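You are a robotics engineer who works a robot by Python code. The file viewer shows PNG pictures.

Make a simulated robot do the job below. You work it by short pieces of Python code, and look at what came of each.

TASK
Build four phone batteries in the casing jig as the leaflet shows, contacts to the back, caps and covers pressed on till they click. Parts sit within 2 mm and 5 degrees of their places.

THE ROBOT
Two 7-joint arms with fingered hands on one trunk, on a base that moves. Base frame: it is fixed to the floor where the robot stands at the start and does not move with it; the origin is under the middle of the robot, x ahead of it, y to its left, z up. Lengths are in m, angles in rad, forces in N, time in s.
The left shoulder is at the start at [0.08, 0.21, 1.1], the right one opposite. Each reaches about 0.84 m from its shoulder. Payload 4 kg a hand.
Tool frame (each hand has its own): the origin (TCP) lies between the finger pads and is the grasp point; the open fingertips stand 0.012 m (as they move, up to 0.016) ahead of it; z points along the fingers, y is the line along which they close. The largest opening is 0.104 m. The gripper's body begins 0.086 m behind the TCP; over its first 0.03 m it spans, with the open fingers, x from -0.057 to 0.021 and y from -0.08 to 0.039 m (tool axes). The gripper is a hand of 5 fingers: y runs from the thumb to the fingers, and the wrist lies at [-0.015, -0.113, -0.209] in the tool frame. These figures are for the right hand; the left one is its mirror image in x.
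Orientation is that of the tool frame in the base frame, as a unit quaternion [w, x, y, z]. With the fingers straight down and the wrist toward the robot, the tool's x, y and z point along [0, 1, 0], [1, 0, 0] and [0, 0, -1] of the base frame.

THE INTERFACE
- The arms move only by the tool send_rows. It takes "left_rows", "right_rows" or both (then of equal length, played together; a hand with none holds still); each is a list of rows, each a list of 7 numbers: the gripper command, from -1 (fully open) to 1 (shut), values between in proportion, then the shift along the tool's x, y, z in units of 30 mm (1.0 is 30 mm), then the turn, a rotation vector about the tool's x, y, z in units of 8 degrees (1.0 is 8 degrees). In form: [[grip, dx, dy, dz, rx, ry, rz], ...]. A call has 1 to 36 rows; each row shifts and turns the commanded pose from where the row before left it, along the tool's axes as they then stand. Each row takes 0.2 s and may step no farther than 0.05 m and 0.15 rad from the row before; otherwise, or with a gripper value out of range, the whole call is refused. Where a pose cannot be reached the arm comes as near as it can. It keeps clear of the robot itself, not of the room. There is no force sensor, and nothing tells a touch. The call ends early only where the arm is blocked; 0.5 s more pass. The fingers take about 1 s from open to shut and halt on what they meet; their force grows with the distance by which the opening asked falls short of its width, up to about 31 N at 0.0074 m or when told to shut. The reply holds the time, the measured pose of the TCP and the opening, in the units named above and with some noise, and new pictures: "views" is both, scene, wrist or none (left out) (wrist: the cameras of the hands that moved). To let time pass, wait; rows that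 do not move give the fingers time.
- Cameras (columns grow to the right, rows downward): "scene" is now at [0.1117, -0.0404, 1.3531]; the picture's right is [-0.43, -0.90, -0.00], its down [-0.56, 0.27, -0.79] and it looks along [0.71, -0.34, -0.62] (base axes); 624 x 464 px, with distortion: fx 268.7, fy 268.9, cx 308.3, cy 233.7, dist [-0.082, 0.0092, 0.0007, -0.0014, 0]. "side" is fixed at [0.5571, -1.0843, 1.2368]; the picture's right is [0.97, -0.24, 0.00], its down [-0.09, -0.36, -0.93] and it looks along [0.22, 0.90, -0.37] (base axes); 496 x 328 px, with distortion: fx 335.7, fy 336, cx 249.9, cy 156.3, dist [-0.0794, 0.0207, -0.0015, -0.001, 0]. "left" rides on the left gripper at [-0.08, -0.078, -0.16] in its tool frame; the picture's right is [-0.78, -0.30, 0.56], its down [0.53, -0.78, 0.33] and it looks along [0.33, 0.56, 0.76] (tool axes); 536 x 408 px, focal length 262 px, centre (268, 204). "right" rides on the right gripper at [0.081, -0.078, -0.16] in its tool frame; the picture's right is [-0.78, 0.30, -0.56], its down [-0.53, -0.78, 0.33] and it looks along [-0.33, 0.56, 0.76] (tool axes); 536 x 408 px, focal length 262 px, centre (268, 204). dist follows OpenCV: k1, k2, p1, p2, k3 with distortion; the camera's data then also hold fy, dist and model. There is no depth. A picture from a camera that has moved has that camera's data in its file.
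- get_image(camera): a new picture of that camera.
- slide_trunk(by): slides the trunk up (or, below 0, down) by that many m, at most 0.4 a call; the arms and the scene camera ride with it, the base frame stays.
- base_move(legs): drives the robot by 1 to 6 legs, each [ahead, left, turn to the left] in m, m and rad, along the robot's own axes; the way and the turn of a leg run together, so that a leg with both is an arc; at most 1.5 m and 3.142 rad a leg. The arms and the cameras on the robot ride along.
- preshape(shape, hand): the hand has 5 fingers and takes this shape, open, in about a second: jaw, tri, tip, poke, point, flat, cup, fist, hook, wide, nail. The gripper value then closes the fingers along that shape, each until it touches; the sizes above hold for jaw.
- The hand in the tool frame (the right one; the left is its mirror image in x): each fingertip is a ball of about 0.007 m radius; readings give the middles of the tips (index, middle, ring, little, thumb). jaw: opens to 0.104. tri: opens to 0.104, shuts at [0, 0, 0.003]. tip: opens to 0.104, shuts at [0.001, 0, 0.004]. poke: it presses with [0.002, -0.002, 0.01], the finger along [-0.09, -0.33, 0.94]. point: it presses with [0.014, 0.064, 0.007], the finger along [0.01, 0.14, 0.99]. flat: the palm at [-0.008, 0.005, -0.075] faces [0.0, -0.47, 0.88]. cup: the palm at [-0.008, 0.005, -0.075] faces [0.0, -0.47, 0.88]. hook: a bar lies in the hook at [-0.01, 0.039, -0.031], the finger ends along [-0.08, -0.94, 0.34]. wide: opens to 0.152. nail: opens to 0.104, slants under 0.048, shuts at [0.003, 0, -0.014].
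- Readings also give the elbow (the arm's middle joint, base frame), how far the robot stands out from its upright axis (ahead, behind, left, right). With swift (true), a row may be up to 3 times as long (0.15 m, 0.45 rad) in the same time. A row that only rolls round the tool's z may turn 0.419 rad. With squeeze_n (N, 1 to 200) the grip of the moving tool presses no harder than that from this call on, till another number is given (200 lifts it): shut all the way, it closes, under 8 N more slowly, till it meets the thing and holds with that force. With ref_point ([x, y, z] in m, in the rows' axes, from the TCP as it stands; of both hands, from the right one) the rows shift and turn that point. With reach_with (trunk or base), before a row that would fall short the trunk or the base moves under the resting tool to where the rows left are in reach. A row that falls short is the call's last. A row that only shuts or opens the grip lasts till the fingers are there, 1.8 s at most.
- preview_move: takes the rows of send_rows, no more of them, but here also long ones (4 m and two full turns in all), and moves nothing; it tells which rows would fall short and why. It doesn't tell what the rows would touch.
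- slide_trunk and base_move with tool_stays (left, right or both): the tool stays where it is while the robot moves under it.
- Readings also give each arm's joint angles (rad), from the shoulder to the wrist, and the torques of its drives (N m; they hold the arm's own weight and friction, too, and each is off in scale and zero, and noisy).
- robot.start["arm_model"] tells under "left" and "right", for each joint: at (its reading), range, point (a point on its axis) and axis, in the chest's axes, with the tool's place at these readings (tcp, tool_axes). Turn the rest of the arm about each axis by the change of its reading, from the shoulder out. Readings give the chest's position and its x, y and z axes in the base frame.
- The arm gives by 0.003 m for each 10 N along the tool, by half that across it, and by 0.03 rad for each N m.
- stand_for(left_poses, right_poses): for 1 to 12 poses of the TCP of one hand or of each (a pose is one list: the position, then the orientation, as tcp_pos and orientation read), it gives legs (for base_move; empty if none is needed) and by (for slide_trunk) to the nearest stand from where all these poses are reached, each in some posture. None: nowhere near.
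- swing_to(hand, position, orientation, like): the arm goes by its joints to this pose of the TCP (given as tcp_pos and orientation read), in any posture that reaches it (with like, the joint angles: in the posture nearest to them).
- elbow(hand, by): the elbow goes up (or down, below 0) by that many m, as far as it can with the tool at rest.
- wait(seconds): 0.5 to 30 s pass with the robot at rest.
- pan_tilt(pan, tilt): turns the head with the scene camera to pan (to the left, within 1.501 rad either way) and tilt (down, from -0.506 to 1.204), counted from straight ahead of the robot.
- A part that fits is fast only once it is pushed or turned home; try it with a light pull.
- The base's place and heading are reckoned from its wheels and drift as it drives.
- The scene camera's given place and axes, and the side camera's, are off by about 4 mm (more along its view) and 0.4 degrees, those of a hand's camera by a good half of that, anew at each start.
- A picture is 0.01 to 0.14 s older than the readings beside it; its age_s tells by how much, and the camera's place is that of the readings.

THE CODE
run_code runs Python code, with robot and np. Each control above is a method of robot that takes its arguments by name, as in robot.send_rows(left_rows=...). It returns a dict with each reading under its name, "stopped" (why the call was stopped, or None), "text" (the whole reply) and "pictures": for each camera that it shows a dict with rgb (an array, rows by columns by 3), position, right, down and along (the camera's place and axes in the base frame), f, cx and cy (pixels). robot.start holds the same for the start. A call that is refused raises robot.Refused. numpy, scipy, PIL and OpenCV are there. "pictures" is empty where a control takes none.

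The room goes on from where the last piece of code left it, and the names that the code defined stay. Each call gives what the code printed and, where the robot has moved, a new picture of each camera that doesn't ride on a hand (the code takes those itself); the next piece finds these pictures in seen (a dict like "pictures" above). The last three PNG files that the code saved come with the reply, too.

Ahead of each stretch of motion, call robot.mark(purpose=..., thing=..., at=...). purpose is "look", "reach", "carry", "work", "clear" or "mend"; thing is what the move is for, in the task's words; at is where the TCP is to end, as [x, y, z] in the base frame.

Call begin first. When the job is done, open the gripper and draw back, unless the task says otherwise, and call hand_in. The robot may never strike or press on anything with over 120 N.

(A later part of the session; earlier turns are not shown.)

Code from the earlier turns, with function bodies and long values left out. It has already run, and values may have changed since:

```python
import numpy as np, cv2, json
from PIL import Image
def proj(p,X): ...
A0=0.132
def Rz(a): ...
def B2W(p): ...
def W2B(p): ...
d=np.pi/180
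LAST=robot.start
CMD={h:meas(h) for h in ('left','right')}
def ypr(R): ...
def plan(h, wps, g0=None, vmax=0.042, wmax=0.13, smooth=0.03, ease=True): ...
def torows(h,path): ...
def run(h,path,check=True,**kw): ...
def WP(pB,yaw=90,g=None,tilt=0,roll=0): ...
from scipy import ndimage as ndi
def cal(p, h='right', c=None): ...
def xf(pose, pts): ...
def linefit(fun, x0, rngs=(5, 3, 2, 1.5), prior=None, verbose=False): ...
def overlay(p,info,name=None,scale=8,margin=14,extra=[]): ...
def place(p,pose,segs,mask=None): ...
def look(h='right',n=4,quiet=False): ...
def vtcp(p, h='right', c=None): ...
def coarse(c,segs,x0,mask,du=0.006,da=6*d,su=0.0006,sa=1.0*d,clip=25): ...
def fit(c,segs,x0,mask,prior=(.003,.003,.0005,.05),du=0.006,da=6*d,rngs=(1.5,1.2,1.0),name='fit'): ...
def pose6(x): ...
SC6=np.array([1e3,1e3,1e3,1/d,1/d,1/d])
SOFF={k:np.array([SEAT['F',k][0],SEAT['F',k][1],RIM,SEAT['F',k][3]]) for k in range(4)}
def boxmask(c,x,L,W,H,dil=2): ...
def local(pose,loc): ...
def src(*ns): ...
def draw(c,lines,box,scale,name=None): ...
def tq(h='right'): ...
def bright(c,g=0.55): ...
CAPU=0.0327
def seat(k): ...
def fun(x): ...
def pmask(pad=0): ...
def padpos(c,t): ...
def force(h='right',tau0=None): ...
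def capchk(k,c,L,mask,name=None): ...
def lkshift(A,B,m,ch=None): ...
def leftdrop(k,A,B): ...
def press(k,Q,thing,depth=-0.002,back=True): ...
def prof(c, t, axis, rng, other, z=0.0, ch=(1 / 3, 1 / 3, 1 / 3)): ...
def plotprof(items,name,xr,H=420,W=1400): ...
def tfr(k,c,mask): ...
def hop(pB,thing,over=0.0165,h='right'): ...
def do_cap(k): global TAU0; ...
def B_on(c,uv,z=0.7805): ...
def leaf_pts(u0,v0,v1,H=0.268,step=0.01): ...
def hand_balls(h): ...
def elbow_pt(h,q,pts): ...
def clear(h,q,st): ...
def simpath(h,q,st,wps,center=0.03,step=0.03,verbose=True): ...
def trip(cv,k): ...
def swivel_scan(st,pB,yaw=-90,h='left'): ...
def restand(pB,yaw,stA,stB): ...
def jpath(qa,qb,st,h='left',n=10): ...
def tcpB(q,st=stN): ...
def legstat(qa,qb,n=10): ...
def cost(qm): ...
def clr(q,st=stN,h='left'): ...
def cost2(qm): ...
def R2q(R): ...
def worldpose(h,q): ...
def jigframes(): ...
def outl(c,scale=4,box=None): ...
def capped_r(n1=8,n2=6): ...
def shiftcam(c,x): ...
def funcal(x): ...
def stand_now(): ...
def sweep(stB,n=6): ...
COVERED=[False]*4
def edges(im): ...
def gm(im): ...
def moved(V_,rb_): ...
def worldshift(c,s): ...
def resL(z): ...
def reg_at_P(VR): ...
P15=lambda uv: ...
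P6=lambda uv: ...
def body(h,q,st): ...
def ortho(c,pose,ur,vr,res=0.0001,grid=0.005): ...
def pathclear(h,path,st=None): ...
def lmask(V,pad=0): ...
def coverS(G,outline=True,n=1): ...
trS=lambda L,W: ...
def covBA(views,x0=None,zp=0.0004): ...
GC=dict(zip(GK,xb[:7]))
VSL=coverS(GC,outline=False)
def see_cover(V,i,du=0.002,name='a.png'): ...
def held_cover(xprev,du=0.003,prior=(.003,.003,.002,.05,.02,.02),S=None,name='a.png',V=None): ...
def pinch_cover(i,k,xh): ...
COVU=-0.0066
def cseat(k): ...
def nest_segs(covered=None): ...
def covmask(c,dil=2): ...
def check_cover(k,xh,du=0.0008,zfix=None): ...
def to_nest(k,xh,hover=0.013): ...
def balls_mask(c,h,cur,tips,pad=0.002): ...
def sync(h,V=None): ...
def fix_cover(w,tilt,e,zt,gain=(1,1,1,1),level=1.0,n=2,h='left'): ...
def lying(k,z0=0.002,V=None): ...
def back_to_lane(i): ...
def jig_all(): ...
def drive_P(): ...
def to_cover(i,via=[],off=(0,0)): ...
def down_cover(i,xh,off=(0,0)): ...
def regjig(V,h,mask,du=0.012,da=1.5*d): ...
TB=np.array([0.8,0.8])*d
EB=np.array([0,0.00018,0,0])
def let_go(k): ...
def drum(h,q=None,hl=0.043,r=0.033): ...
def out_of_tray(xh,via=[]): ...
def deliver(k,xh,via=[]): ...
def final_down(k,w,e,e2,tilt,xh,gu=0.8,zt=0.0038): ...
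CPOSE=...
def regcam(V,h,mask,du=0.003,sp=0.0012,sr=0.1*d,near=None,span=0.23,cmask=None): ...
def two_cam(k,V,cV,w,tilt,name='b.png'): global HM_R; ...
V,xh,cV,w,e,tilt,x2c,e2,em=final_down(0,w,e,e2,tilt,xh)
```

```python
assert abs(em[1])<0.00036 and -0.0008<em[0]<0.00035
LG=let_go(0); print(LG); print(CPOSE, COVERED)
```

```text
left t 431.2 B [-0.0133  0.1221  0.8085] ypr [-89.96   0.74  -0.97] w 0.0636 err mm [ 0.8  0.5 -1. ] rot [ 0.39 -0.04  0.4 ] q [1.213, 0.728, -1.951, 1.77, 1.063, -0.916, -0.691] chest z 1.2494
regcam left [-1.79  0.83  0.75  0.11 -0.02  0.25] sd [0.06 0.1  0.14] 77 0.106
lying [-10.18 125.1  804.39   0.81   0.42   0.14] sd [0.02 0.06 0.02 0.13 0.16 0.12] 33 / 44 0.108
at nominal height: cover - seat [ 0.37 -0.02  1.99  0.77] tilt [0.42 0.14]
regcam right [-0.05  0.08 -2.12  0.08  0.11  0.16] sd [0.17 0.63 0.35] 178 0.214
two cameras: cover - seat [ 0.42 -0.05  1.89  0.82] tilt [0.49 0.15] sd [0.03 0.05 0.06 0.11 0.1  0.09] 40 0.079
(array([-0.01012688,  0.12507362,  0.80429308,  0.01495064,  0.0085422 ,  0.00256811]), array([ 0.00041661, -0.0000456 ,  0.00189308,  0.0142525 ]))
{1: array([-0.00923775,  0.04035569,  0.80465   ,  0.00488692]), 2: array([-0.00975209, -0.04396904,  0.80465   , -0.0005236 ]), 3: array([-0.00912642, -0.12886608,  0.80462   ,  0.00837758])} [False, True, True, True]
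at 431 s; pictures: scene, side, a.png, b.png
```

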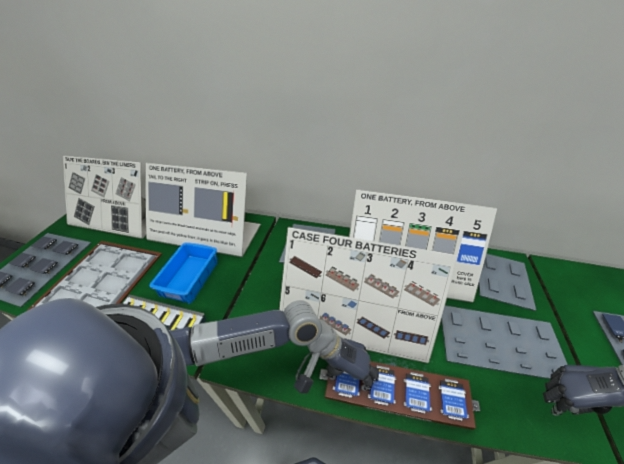

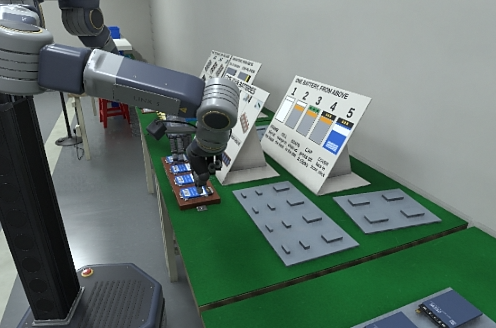

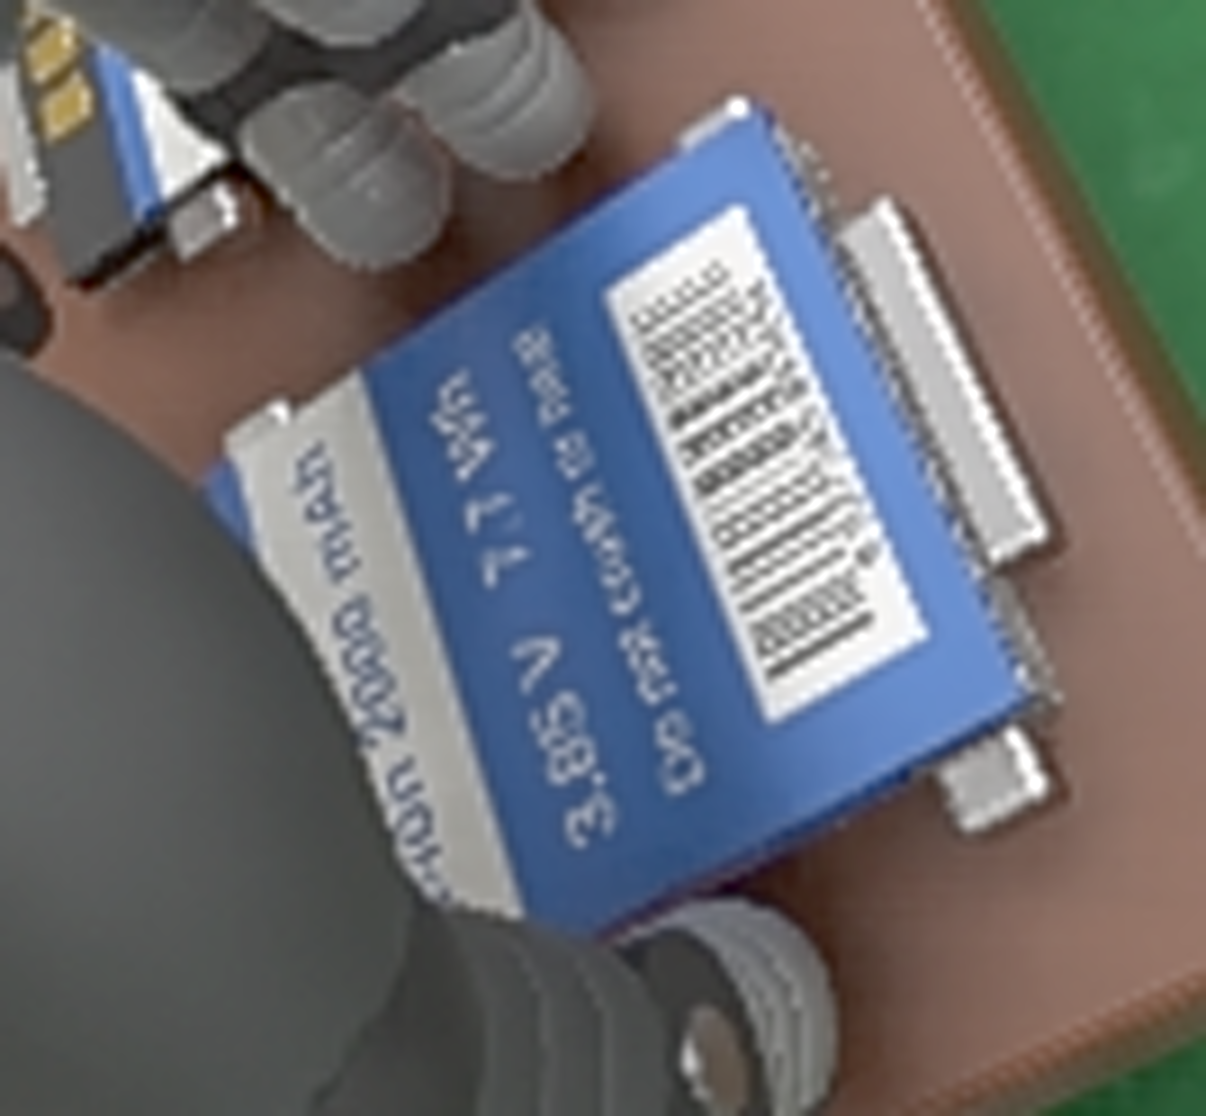

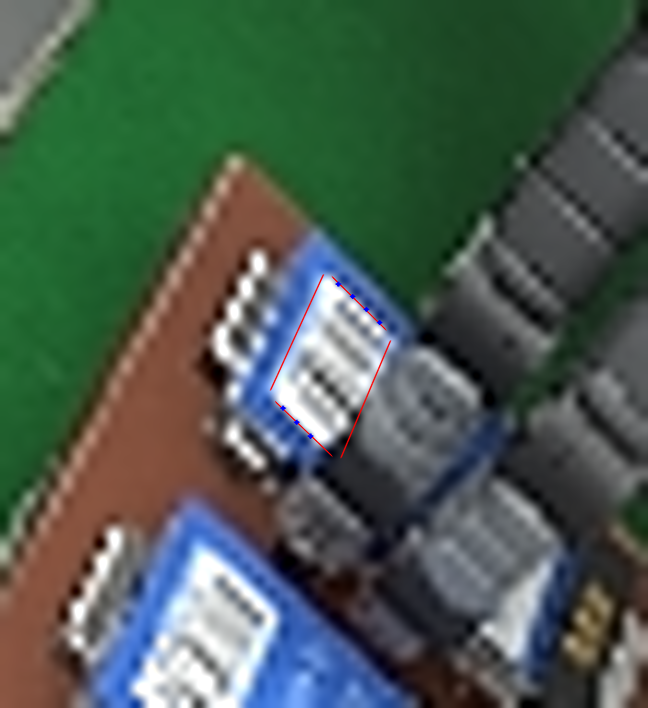

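```python
print(CAPU,COVU,[ (SOFF[k]*SC6[:4]).round(2) for k in range(4)])
for k in range(4): print(k,(cseat(k)*SC6[:4]).round(2),(seat(k)*SC6[:4]).round(2), ((CPOSE[k]-cseat(k))*SC6[:4]).round(2) if k in CPOSE else None)
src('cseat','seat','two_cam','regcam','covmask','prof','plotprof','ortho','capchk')
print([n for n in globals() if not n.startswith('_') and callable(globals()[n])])
```

```text
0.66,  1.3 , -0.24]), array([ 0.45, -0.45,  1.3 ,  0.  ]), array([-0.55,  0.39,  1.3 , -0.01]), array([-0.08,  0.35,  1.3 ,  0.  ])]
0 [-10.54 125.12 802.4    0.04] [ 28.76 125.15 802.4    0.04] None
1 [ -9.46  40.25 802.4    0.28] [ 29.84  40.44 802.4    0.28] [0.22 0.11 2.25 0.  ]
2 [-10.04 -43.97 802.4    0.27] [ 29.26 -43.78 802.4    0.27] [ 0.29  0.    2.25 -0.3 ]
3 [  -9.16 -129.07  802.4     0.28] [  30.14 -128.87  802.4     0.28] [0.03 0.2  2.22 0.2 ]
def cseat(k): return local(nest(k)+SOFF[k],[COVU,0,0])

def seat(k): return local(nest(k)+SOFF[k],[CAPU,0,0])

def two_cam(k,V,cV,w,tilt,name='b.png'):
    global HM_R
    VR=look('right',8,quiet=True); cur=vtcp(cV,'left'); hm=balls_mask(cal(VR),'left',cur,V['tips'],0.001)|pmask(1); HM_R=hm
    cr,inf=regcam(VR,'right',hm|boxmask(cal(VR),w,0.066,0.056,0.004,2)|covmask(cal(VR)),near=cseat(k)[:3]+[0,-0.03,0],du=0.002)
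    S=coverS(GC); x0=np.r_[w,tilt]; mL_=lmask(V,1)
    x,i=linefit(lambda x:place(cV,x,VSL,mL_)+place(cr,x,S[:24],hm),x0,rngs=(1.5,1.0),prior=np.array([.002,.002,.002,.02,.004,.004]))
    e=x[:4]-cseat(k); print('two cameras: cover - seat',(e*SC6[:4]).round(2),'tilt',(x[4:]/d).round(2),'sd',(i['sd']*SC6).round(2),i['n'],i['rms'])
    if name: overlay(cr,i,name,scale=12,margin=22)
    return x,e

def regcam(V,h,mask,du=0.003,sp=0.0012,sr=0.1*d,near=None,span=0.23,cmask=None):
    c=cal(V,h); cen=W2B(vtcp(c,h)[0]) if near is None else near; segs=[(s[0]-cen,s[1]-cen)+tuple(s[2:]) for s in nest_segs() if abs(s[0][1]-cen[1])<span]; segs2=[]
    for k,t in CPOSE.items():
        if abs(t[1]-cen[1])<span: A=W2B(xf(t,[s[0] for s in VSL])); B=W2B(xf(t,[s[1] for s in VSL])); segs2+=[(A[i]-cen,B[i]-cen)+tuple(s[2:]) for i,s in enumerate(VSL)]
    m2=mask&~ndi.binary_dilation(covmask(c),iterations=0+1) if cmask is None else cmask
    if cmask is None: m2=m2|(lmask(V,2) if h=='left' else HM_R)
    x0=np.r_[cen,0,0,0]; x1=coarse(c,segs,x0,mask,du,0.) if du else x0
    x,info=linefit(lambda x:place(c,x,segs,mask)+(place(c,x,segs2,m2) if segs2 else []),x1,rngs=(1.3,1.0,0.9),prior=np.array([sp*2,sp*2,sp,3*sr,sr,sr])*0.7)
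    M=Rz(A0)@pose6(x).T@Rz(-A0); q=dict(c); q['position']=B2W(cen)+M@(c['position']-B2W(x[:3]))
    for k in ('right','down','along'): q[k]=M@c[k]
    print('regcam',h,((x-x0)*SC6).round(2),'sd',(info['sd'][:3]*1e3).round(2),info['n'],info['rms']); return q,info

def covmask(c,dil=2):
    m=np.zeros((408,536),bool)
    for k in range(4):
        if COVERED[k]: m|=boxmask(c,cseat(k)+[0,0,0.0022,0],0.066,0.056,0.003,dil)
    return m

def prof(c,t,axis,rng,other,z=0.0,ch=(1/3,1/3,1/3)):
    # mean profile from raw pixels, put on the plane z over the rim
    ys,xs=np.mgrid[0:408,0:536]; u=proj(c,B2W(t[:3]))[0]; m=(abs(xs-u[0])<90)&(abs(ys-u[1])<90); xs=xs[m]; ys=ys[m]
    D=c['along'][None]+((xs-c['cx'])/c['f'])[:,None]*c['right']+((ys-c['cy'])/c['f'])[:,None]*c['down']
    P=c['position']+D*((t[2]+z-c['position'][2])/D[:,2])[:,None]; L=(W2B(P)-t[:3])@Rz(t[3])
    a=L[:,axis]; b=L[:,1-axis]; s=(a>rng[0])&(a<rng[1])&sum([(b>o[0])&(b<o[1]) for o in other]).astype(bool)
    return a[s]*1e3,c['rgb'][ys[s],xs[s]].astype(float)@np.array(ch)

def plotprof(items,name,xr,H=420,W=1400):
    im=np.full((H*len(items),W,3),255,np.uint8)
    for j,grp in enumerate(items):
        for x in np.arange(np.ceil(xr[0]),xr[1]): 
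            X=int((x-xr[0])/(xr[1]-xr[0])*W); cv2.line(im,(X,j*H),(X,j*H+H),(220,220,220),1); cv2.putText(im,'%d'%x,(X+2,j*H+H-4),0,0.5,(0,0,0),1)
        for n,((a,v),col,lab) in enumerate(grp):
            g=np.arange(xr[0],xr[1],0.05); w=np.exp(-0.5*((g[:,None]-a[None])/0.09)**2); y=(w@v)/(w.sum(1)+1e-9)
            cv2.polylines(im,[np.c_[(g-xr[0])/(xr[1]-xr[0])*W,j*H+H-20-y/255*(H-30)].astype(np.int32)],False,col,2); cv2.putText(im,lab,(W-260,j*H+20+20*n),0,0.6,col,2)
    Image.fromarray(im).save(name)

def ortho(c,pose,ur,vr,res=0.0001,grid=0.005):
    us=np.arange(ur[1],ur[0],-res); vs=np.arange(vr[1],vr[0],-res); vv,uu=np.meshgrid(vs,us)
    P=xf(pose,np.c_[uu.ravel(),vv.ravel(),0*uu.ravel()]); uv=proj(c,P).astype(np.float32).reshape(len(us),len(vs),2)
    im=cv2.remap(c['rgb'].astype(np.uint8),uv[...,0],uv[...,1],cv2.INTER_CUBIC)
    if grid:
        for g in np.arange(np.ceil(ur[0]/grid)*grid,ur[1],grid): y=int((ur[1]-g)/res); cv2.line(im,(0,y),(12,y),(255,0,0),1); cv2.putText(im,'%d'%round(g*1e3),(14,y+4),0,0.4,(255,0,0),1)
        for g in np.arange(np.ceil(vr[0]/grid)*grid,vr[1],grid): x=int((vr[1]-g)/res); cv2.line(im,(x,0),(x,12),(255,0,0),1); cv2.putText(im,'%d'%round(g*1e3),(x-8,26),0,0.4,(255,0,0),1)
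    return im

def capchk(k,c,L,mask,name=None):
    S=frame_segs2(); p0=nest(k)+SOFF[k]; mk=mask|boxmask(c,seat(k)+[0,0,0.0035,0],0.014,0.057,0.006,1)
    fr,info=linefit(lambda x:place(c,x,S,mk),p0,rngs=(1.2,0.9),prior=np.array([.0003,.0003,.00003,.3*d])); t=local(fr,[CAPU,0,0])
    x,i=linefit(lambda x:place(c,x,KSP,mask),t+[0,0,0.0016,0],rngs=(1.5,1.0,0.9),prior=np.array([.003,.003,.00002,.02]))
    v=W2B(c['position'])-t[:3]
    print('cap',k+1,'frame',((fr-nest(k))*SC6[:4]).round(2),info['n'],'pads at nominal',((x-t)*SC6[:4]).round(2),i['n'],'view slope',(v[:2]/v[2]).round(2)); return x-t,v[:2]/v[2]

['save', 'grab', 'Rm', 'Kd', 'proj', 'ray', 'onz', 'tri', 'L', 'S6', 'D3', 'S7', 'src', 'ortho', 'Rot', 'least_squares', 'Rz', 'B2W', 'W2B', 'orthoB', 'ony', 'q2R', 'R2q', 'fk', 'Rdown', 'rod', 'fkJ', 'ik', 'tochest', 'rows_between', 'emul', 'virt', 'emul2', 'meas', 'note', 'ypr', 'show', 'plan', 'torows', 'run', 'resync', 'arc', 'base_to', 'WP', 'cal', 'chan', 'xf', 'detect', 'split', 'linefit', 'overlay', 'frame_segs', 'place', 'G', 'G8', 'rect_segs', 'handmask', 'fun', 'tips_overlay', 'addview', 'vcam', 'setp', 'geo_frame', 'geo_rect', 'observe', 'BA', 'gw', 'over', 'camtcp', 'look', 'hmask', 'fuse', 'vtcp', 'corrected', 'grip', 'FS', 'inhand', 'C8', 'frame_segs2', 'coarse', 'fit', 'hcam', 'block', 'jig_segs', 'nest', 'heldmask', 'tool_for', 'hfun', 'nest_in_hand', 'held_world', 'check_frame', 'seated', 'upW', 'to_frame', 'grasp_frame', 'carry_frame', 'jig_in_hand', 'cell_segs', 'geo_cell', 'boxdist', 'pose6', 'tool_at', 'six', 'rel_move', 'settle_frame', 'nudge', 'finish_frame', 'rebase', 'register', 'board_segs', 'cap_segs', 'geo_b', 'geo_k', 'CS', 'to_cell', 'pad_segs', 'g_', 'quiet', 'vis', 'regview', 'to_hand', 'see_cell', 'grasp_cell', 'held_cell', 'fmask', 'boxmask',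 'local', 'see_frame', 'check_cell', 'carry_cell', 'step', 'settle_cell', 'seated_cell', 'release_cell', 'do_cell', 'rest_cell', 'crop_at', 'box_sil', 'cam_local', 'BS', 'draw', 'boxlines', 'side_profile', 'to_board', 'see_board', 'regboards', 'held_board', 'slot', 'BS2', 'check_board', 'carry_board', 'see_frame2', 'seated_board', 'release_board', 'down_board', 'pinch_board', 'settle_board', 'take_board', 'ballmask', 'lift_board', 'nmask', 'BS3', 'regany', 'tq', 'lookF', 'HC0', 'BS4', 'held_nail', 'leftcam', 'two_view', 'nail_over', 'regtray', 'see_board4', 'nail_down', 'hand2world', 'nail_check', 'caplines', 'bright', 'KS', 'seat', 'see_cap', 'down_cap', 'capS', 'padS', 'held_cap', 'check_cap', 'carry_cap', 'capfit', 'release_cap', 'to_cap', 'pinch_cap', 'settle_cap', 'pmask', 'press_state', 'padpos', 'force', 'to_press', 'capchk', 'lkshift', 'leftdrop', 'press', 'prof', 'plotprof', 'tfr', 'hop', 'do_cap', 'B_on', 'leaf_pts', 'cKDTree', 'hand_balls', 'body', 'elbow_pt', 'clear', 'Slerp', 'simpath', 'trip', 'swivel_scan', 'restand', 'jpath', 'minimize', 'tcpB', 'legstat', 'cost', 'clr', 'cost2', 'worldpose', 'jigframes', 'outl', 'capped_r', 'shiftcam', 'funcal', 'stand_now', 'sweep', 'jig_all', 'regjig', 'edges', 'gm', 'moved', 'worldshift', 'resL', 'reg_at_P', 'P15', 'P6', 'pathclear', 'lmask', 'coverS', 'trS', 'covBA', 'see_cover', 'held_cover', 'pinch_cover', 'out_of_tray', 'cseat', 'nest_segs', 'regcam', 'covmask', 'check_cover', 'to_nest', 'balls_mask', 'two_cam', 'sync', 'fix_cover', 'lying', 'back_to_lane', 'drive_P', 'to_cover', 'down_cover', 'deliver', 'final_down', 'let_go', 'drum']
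at 431 s; pictures: none, as the robot has not moved
```

```python
VR=look('right',10,quiet=True); VL=look('left',10,quiet=True)
cur=vtcp(cal(VL,'left'),'left'); hm=balls_mask(cal(VR),'left',cur,VL['tips'],0.001)|pmask(1); HM_R=hm
cr,inf=regcam(VR,'right',hm|boxmask(cal(VR),LG[0][:4],0.066,0.056,0.004,2)|covmask(cal(VR)),near=cseat(0)[:3]+[0,-0.03,0],du=0.002)
ims=[]
for k in range(4):
    t=cseat(k)+[0,0,0.0015,0]
    ims.append(ortho(bright(cr,0.65),t,(-0.04,0.05),(-0.035,0.035),0.0002))
Image.fromarray(np.hstack(ims)).save('a.png')
u=proj(cr,B2W(seat(0)[:3]))[0].astype(int)
Image.fromarray(draw(bright(cr,0.65),[],(u[0]-50,u[1]-50,u[0]+40,u[1]+50),10)).save('b.png')
```

```text
regcam right [-0.05  0.09 -2.12  0.08  0.11  0.15] sd [0.17 0.64 0.36] 178 0.216
at 431 s; pictures: a.png, b.png
```

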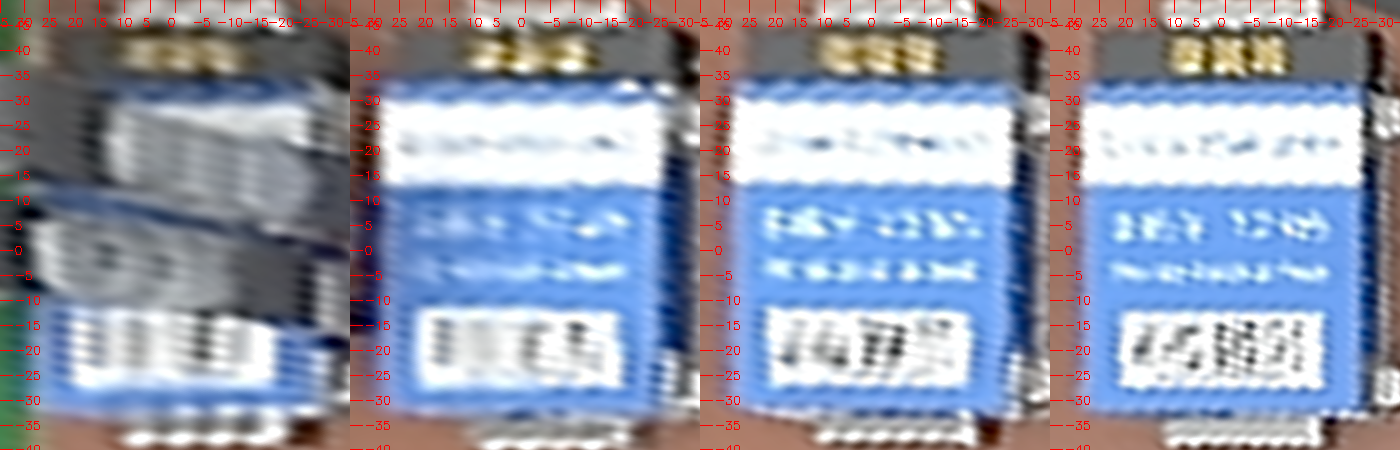

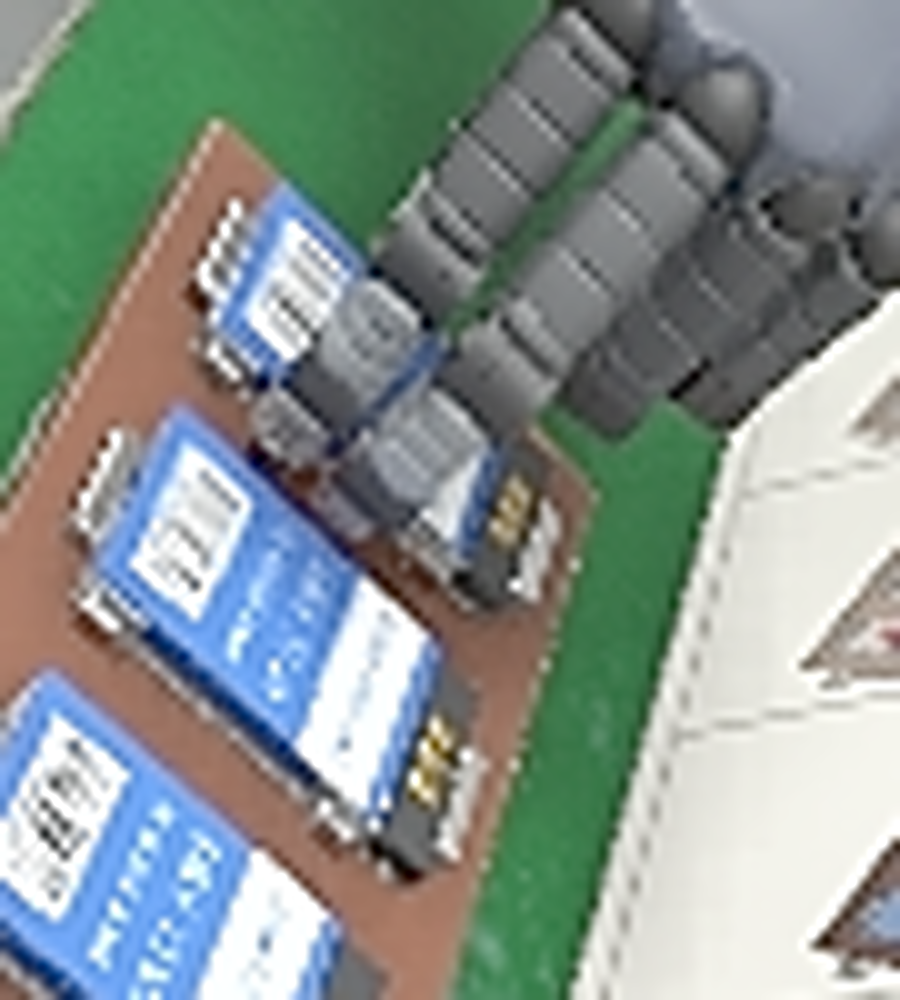

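```python
COVERED[0]=True; CPOSE[0]=LG[0][:4].copy(); CPOSE[0][2]=0.8045
sync('left'); p,R=CMD['left']; 
path=plan('left',[(p+[0,0,0.012],R),(p+[0,0,0.024],R)],vmax=0.013,ease=False); CM=CMD['left']; CMD['left']=(path[-1][0],R)
PARKL=[-0.045,0.285,0.865]
path+=plan('left',[WP([-0.02,0.18,0.85],-90,roll=-0.5),WP(PARKL,-90,roll=-0.5)],smooth=0.02,vmax=0.042); CMD['left']=CM
print(len(path),pathclear('left',path))
robot.mark(purpose='clear',thing='cover on frame 1',at=B2W(PARKL).tolist())
assert pathclear('left',path)>0.02; run('left',path)
VL0=look('left',10,quiet=True); Image.fromarray(draw(bright(cal(VL0,'left'),0.7),[],(0,0,536,408),2)).save('a.png')
```

```text
clearance 0.087 ('hand', 'L1') joint margin 0.09 end q [ 1.78  1.1  -2.07  2.01  1.51 -1.01 -1.12]
8 0.087
clearance 0.087 ('hand', 'L1') joint margin 0.09 end q [ 1.78  1.1  -2.07  2.01  1.51 -1.01 -1.12]
left t 433.3 B [-0.0445  0.2872  0.8644] ypr [-89.96   0.17  -0.82] w 0.0636 err mm [ 0.5  2.2 -0.6] rot [-0.32 -0.17  0.04] q [1.745, 1.169, -2.115, 2.0, 1.574, -0.92, -1.143] chest z 1.2495
at 433 s; pictures: scene, side, a.png
```

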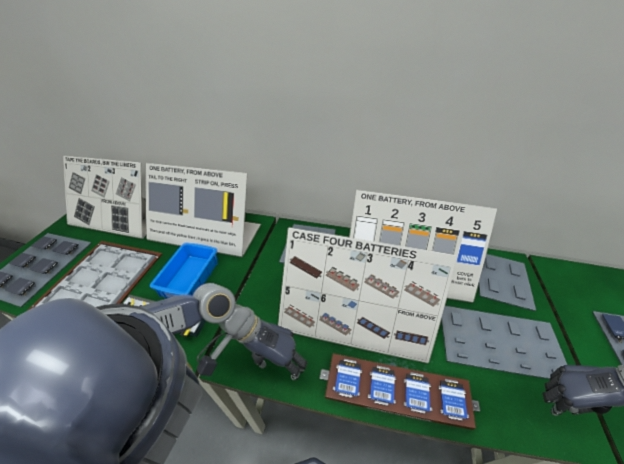

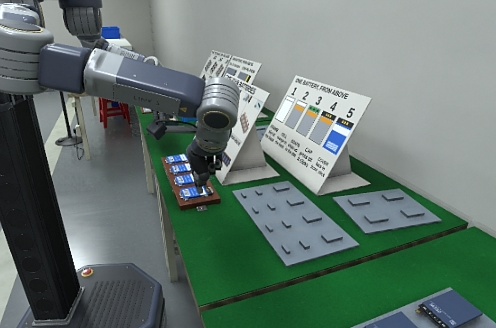

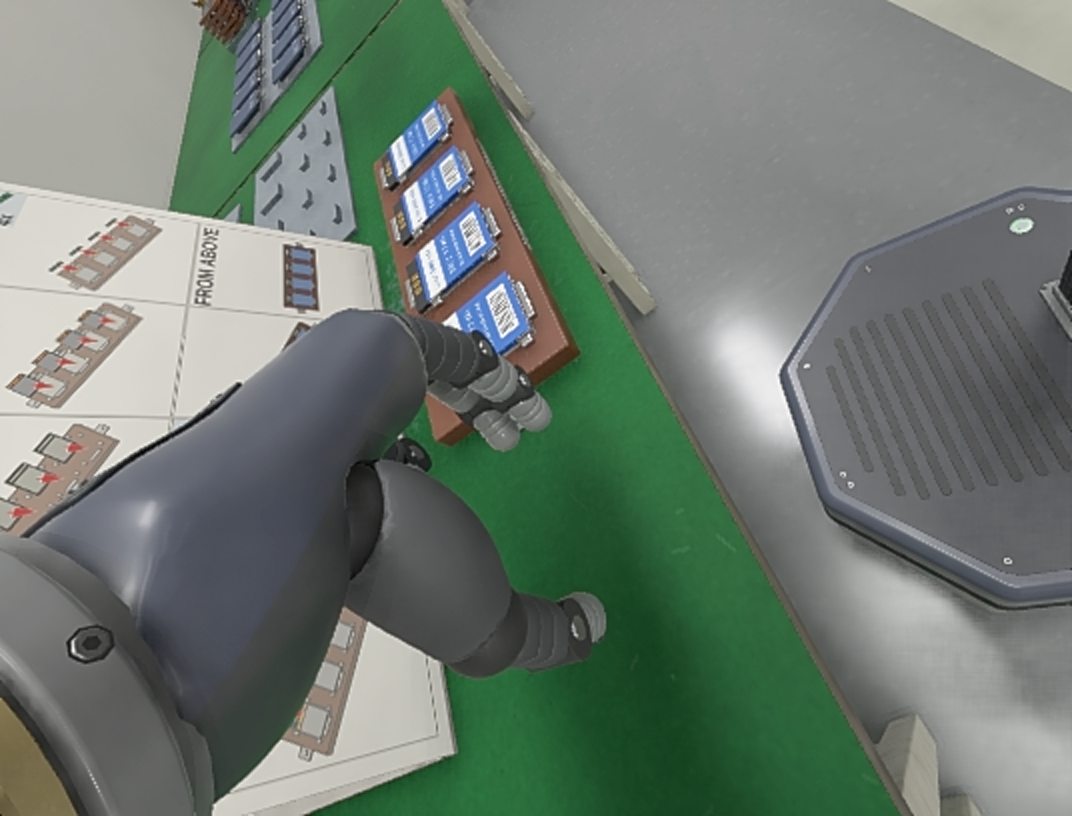

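```python
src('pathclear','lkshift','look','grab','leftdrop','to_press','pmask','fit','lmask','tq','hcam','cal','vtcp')
VL0=look('left',24,quiet=True); VR0=look('right',16,quiet=True)
sync('right'); print(W2B(CMD['right'][0]), ypr(CMD['right'][1]) )
path=plan('right',[WP(cseat(3)[:3]+[-0.003,-0.04,0.05],90,roll=-0.3)]+[WP(cseat(k)[:3]+[0,0,0.0],90,roll=-0.3) for k in (3,2,1,0)])
print(robot.preview_move(right_rows=torows('right',path))['text']); print(pathclear('right',path))
```

```text
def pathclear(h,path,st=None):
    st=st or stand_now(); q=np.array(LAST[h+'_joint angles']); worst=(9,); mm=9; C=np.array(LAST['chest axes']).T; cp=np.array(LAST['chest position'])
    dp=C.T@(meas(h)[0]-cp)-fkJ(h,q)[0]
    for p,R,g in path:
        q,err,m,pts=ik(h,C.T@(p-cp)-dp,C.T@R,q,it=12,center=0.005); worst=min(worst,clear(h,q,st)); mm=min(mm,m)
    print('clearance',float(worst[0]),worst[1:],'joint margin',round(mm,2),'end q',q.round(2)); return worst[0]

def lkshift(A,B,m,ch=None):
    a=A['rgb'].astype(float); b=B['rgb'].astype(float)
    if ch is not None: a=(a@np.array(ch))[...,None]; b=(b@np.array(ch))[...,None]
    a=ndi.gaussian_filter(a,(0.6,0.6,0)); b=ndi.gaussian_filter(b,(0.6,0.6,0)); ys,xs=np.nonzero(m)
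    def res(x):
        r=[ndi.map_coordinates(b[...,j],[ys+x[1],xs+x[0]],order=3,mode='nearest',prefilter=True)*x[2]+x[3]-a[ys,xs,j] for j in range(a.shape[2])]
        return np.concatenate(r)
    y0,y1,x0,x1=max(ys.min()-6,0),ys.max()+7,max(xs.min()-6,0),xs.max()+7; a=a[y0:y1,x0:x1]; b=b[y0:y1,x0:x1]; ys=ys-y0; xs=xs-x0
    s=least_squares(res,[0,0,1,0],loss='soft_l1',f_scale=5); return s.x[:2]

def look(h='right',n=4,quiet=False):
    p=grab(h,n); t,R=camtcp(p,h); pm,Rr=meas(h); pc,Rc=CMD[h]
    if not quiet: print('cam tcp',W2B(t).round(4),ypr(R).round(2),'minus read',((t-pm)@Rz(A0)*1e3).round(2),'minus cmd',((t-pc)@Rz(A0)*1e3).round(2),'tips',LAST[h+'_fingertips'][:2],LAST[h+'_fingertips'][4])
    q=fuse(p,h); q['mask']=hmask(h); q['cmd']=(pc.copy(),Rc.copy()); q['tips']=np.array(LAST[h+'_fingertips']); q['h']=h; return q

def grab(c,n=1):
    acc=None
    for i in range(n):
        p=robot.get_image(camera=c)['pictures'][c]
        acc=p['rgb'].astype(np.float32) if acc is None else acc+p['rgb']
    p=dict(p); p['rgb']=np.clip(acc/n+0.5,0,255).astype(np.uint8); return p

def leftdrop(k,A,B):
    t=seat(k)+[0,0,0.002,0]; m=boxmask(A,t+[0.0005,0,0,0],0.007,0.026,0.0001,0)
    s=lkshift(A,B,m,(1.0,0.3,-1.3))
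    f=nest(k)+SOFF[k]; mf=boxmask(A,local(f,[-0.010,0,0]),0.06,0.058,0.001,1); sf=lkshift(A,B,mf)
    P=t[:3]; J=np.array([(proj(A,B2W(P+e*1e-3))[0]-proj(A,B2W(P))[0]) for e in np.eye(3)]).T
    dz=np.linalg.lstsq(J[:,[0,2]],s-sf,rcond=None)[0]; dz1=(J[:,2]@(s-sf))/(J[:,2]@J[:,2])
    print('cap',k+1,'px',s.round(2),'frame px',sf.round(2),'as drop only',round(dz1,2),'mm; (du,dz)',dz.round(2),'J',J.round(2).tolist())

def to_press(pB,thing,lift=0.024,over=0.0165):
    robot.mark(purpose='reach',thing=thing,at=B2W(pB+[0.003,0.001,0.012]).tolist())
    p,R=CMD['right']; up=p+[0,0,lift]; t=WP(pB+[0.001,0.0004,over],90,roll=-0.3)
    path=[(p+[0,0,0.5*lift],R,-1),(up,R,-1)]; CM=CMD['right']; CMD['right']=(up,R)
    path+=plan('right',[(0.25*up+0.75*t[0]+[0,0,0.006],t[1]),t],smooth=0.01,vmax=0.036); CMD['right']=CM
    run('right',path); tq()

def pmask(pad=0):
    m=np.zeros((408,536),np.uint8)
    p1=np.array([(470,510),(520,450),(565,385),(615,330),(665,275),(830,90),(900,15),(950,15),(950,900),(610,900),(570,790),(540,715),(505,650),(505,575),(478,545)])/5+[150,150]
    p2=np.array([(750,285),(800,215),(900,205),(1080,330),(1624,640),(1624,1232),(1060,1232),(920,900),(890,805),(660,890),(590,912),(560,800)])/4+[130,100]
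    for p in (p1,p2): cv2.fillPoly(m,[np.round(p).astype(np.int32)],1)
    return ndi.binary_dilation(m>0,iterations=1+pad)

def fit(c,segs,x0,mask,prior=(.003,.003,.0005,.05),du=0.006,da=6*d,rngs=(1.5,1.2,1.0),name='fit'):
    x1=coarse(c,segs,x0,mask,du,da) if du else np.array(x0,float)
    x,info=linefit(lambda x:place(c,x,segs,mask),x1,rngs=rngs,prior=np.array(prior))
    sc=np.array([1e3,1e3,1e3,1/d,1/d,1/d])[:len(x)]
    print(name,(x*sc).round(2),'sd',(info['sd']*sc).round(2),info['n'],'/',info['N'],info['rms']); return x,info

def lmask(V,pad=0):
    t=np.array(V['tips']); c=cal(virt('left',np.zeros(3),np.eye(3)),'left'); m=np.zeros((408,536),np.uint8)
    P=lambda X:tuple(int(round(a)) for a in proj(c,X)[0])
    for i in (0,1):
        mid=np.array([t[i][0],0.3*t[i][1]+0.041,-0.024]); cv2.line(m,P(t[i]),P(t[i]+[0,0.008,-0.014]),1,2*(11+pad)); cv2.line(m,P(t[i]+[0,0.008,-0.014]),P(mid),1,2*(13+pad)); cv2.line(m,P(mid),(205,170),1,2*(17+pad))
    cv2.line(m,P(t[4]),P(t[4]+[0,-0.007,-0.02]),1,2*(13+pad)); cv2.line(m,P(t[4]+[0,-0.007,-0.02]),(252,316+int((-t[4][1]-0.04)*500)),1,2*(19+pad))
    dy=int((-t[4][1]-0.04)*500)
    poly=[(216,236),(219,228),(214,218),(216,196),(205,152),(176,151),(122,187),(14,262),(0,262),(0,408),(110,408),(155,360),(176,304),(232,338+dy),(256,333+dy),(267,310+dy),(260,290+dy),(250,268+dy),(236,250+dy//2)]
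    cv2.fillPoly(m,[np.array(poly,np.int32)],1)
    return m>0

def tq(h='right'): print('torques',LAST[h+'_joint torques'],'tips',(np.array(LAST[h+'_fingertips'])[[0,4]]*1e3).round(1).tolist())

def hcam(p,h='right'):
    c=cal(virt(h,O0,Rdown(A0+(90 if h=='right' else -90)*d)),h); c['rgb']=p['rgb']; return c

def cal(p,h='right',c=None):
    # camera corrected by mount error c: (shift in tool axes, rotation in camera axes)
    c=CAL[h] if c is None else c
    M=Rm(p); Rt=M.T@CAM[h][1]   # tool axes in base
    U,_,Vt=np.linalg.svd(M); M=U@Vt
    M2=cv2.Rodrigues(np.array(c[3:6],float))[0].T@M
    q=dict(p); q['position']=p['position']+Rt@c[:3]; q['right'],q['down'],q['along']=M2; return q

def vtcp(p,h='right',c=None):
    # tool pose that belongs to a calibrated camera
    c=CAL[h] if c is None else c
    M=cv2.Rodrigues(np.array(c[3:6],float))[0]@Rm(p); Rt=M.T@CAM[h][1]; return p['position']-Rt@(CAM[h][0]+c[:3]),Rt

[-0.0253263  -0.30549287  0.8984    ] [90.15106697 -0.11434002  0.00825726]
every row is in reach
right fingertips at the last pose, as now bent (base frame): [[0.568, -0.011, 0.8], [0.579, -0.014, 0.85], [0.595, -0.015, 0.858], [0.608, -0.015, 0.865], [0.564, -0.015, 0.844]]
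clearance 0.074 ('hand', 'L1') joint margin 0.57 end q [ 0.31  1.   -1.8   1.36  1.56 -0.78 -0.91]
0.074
at 433 s; pictures: scene, side
```

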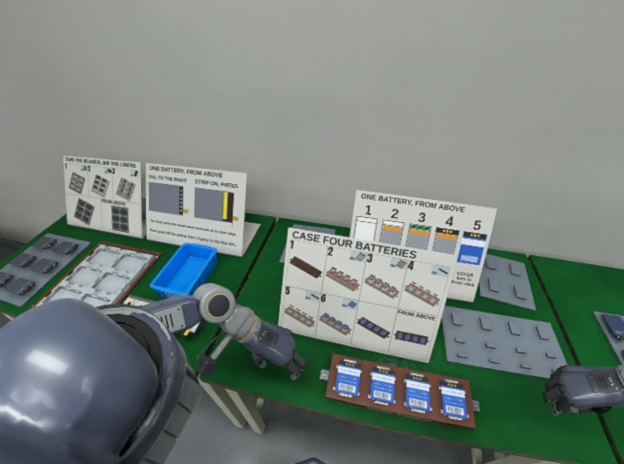

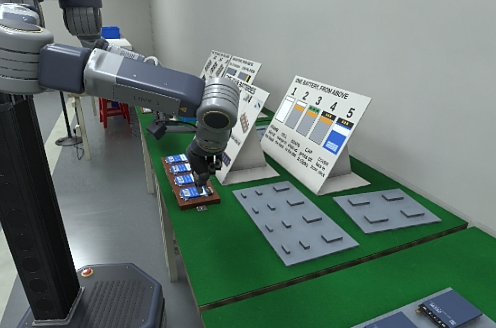

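```python
k=3; t=cseat(k)[:3]
robot.mark(purpose='reach',thing='cover on frame 4, to press it',at=B2W(t+[0,0,0.012]).tolist())
path=plan('right',[WP(t+[-0.003,-0.035,0.042],90,roll=-0.3),WP(t+[-0.002,0.0,0.0175],90,roll=-0.3)],smooth=0.025,vmax=0.04)
run('right',path); tq(); TAU0=np.array(LAST['right_joint torques'])
def cover_state(k,name=None,n=10,z0=0.0022,du=0.004):
    global HM_R
    V=look('right',n,quiet=True); c0=cal(V); HM_R=pmask(1)
    sav=dict(CPOSE); CPOSE.clear()
    try: c,info=regcam(V,'right',pmask(1)|covmask(c0),du=du,span=0.14)
    finally: CPOSE.update(sav)
    pT,RT=vtcp(c); tip=W2B(pT+RT@V['tips'][0]); t=cseat(k)
    x,i=fit(c,VSL,np.r_[t+[0,0,z0,0],0,0],pmask(0),prior=(.002,.002,.00003,.03,.006,.006),du=0.002,da=1*d,name='cover',rngs=(1.3,1.0))
    print('ball - seat',((tip-t[:3])*1e3).round(2),'| tcp over rim',round((W2B(pT)[2]-t[2])*1e3,2),'cmd',round((CMD['right'][0][2]-t[2])*1e3,2),'| cover at nominal height',((x[:4]-t)*SC6[:4]).round(2),(x[4:]/d).round(2))
    if name: overlay(c,info,name,scale=5,margin=8)
    return V,c,t,tip,x
A3=cover_state(3,'a.png')
Image.fromarray(draw(bright(A3[1],0.7),[],(0,0,536,408),2)).save('b.png')
```

```text
right t 434.9 B [-0.0114 -0.1303  0.8198] ypr [90.15  0.01  0.11] w 0.0002 err mm [-0.2 -1.2 -0.1] rot [-0.41  0.01  0.15] q [0.881, 1.189, -1.916, 1.309, 1.977, -1.066, -1.604] chest z 1.2504
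torques [0.25, 11.57, 4.01, 2.39, 0.63, -0.01, -0.09] tips [[2.2, 0.1, 3.5], [6.2, -3.3, -41.5]]
regcam right [ 0.01 -1.88 -0.81 -0.06 -0.03  0.  ] sd [0.06 0.09 0.16] 14 0.071
cover [  -9.19 -129.04  804.59   -0.21   -0.91    1.01] sd [0.1  0.15 0.04 0.29 0.41 0.81] 25 / 44 0.187
ball - seat [-3.92  0.63 15.19] | tcp over rim 18.69 cmd 17.5 | cover at nominal height [-0.03  0.03  2.19 -0.49] [-0.91  1.01]
at 435 s; pictures: scene, side, a.png, b.png
```

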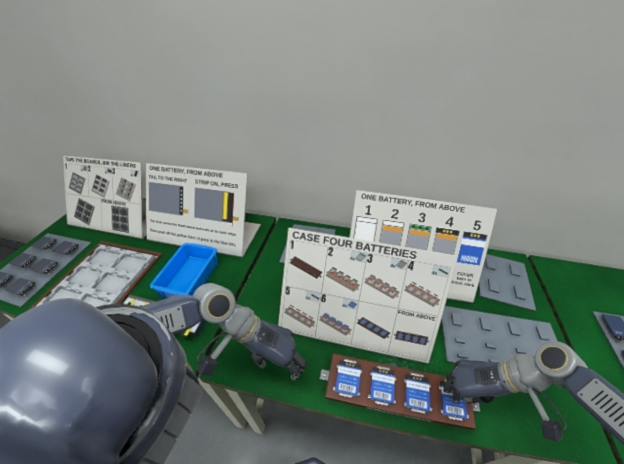

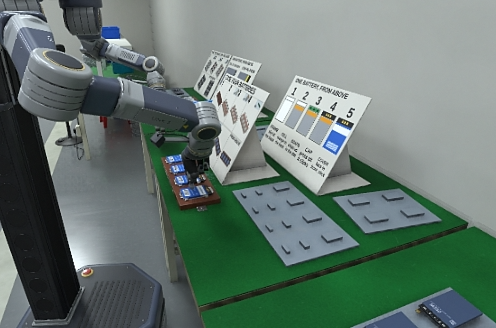

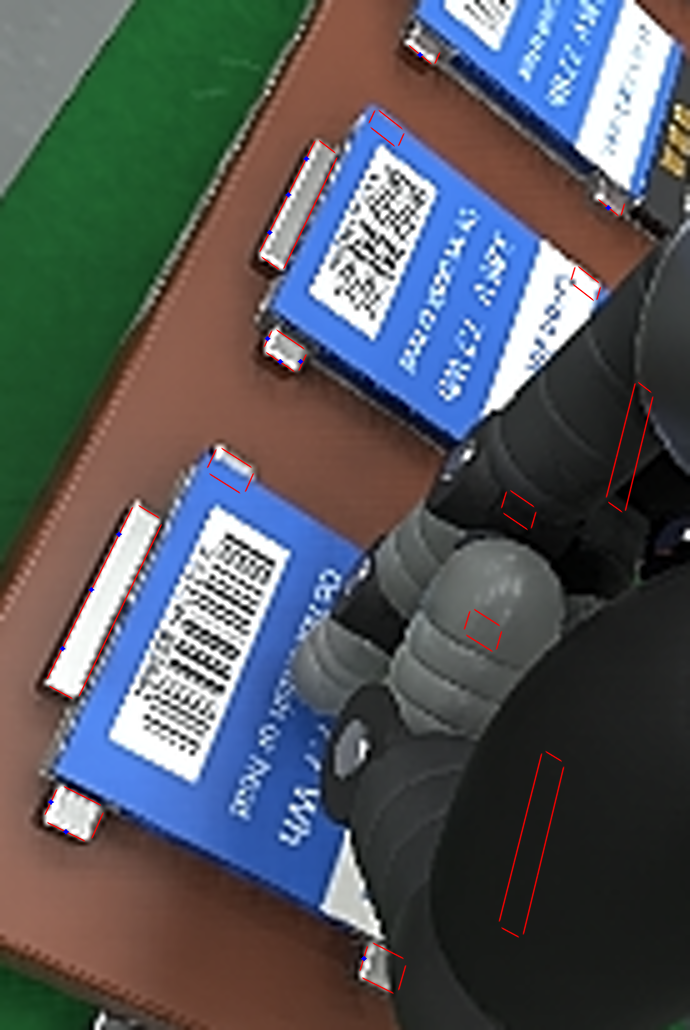

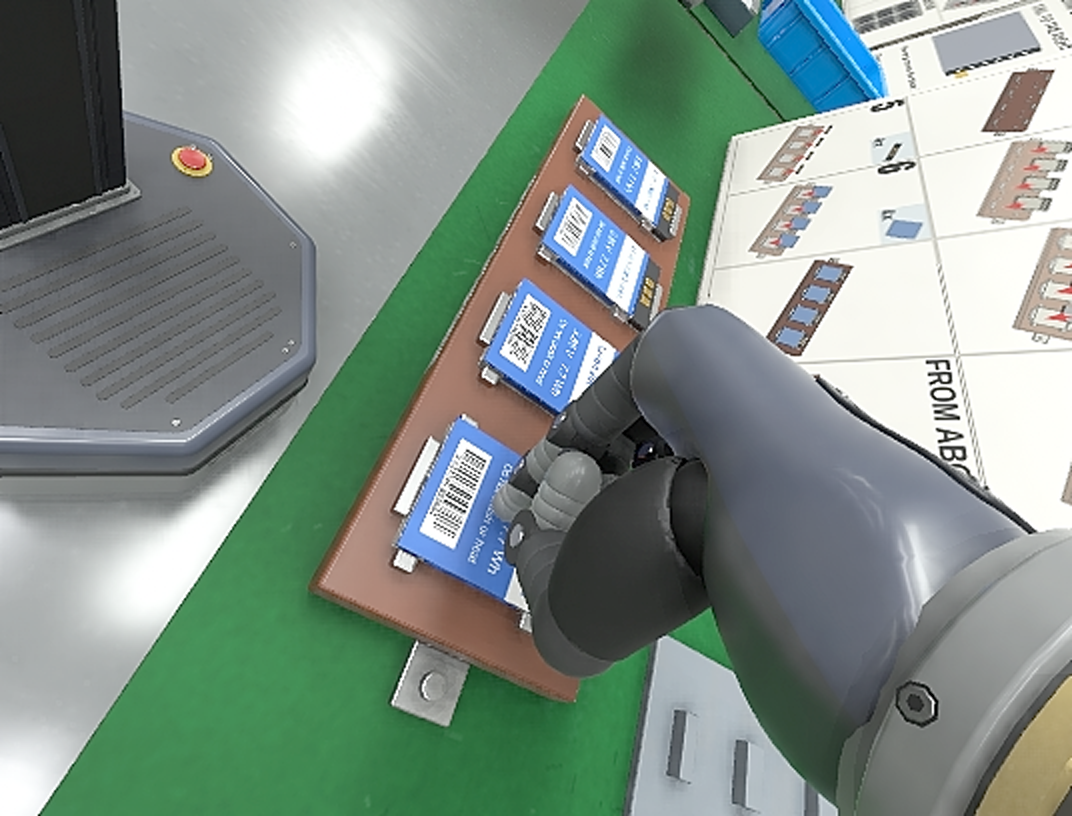

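```python
LB={3:look('left',16,quiet=True)}
def press_cover(k,Q,depth=-0.0035,at=(0,0)):
    V,c,t,tip,x=Q; e=tip-t[:3]-np.r_[at,0]; p,R=CMD['right']; dz=(W2B(vtcp(c)[0])[2]-p[2])
    robot.mark(purpose='work',thing='press cover on frame %d till it clicks'%(k+1),at=B2W(t[:3]+[at[0]+0.002,at[1],0.0105]).tolist())
    D=Rz(A0)@[-e[0],-(e[1]+0.0003),0]; zc=t[2]+0.0140-dz; ze=t[2]+depth-dz
    path=[(np.r_[(p+D)[:2],zc],R,-1)]+[(np.r_[(p+D+Rz(A0)@[0,-0.002*s,0])[:2],zc+(ze-zc)*s],R,-1) for s in (0.3,0.6,0.85,1.0)]
    run('right',path,check=False); tq(); f=force(); return p+D,R
pH,RH=press_cover(3,A3,depth=-0.0025)
P3=cover_state(3,'a.png')
def ldrop(k,A,B,rect=(0.0,0.056,0.046),mask=None):
    A=cal(A,'left'); B=cal(B,'left'); t=cseat(k)+[0,0,0.002,0]
    out=[]
    for nm,(u0,lu,lv) in (('bar',(-0.020,0.019,0.044)),('band',(0.021,0.020,0.046))):
        m=boxmask(A,local(t,[u0,0,0]),lu,lv,0.0001,0)
        if mask is not None: m&=~mask
        out.append((nm,lkshift(A,B,m) if m.sum()>30 else np.array([np.nan]*2),m.sum()))
    mf=boxmask(A,local(t,[-0.041,0,-0.002]),0.008,0.034,0.002,1); sf=lkshift(A,B,mf)
    P=t[:3]; J=np.array([(proj(A,B2W(P+e*1e-3))[0]-proj(A,B2W(P))[0]) for e in np.eye(3)]).T
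    for nm,s,n in out:
        print('cover',k+1,nm,n,'px',s.round(2),'ref px',sf.round(2),'(du,dz)',np.linalg.solve(J[:,[0,2]],s-sf).round(2))
LP=look('left',16,quiet=True); ldrop(3,LB[3],LP); ldrop(2,LB[3],LP)
```

```text
right t 436.4 B [-0.0065 -0.128   0.8111] ypr [89.91 -0.17 -0.79] w 0.0002 err mm [ 0.7  4.  12.4] rot [ 0.49 -0.17 -0.09] q [0.859, 1.155, -1.901, 1.251, 1.983, -1.079, -1.637] chest z 1.2501
torques [0.63, 7.6, -4.03, -2.49, -2.98, 0.62, -0.4] tips [[2.3, -3.5, 1.9], [6.1, -3.6, -40.8]]
force on the thing (u,v,z) [  0.3  -2.9 -28.6] resid [-0.57  0.51 -0.34  0.3  -0.05  0.01 -0.01]
regcam right [ 0.17 -2.53 -0.72 -0.09 -0.03 -0.  ] sd [0.07 0.13 0.22] 17 0.126
cover [  -9.74 -130.72  804.59   -0.54   -2.63    3.3 ] sd [0.1  0.17 0.04 0.31 0.48 0.69] 25 / 44 0.211
ball - seat [-0.03  0.27  8.18] | tcp over rim 10.14 cmd -3.69 | cover at nominal height [-0.58 -1.66  2.19 -0.82] [-2.63  3.3 ]
cover 4 bar 131 px [0.4  1.53] ref px [0.09 1.11] (du,dz) [ 0.15 -0.9 ]
cover 4 band 133 px [0.52 1.56] ref px [0.09 1.11] (du,dz) [ 0.03 -1.1 ]
cover 3 bar 194 px [-0.2   0.79] ref px [-0.36  0.7 ] (du,dz) [-0.08 -0.3 ]
cover 3 band 188 px [-0.06  0.83] ref px [-0.36  0.7 ] (du,dz) [-0.18 -0.51]
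at 436 s; pictures: scene, side, a.png
```

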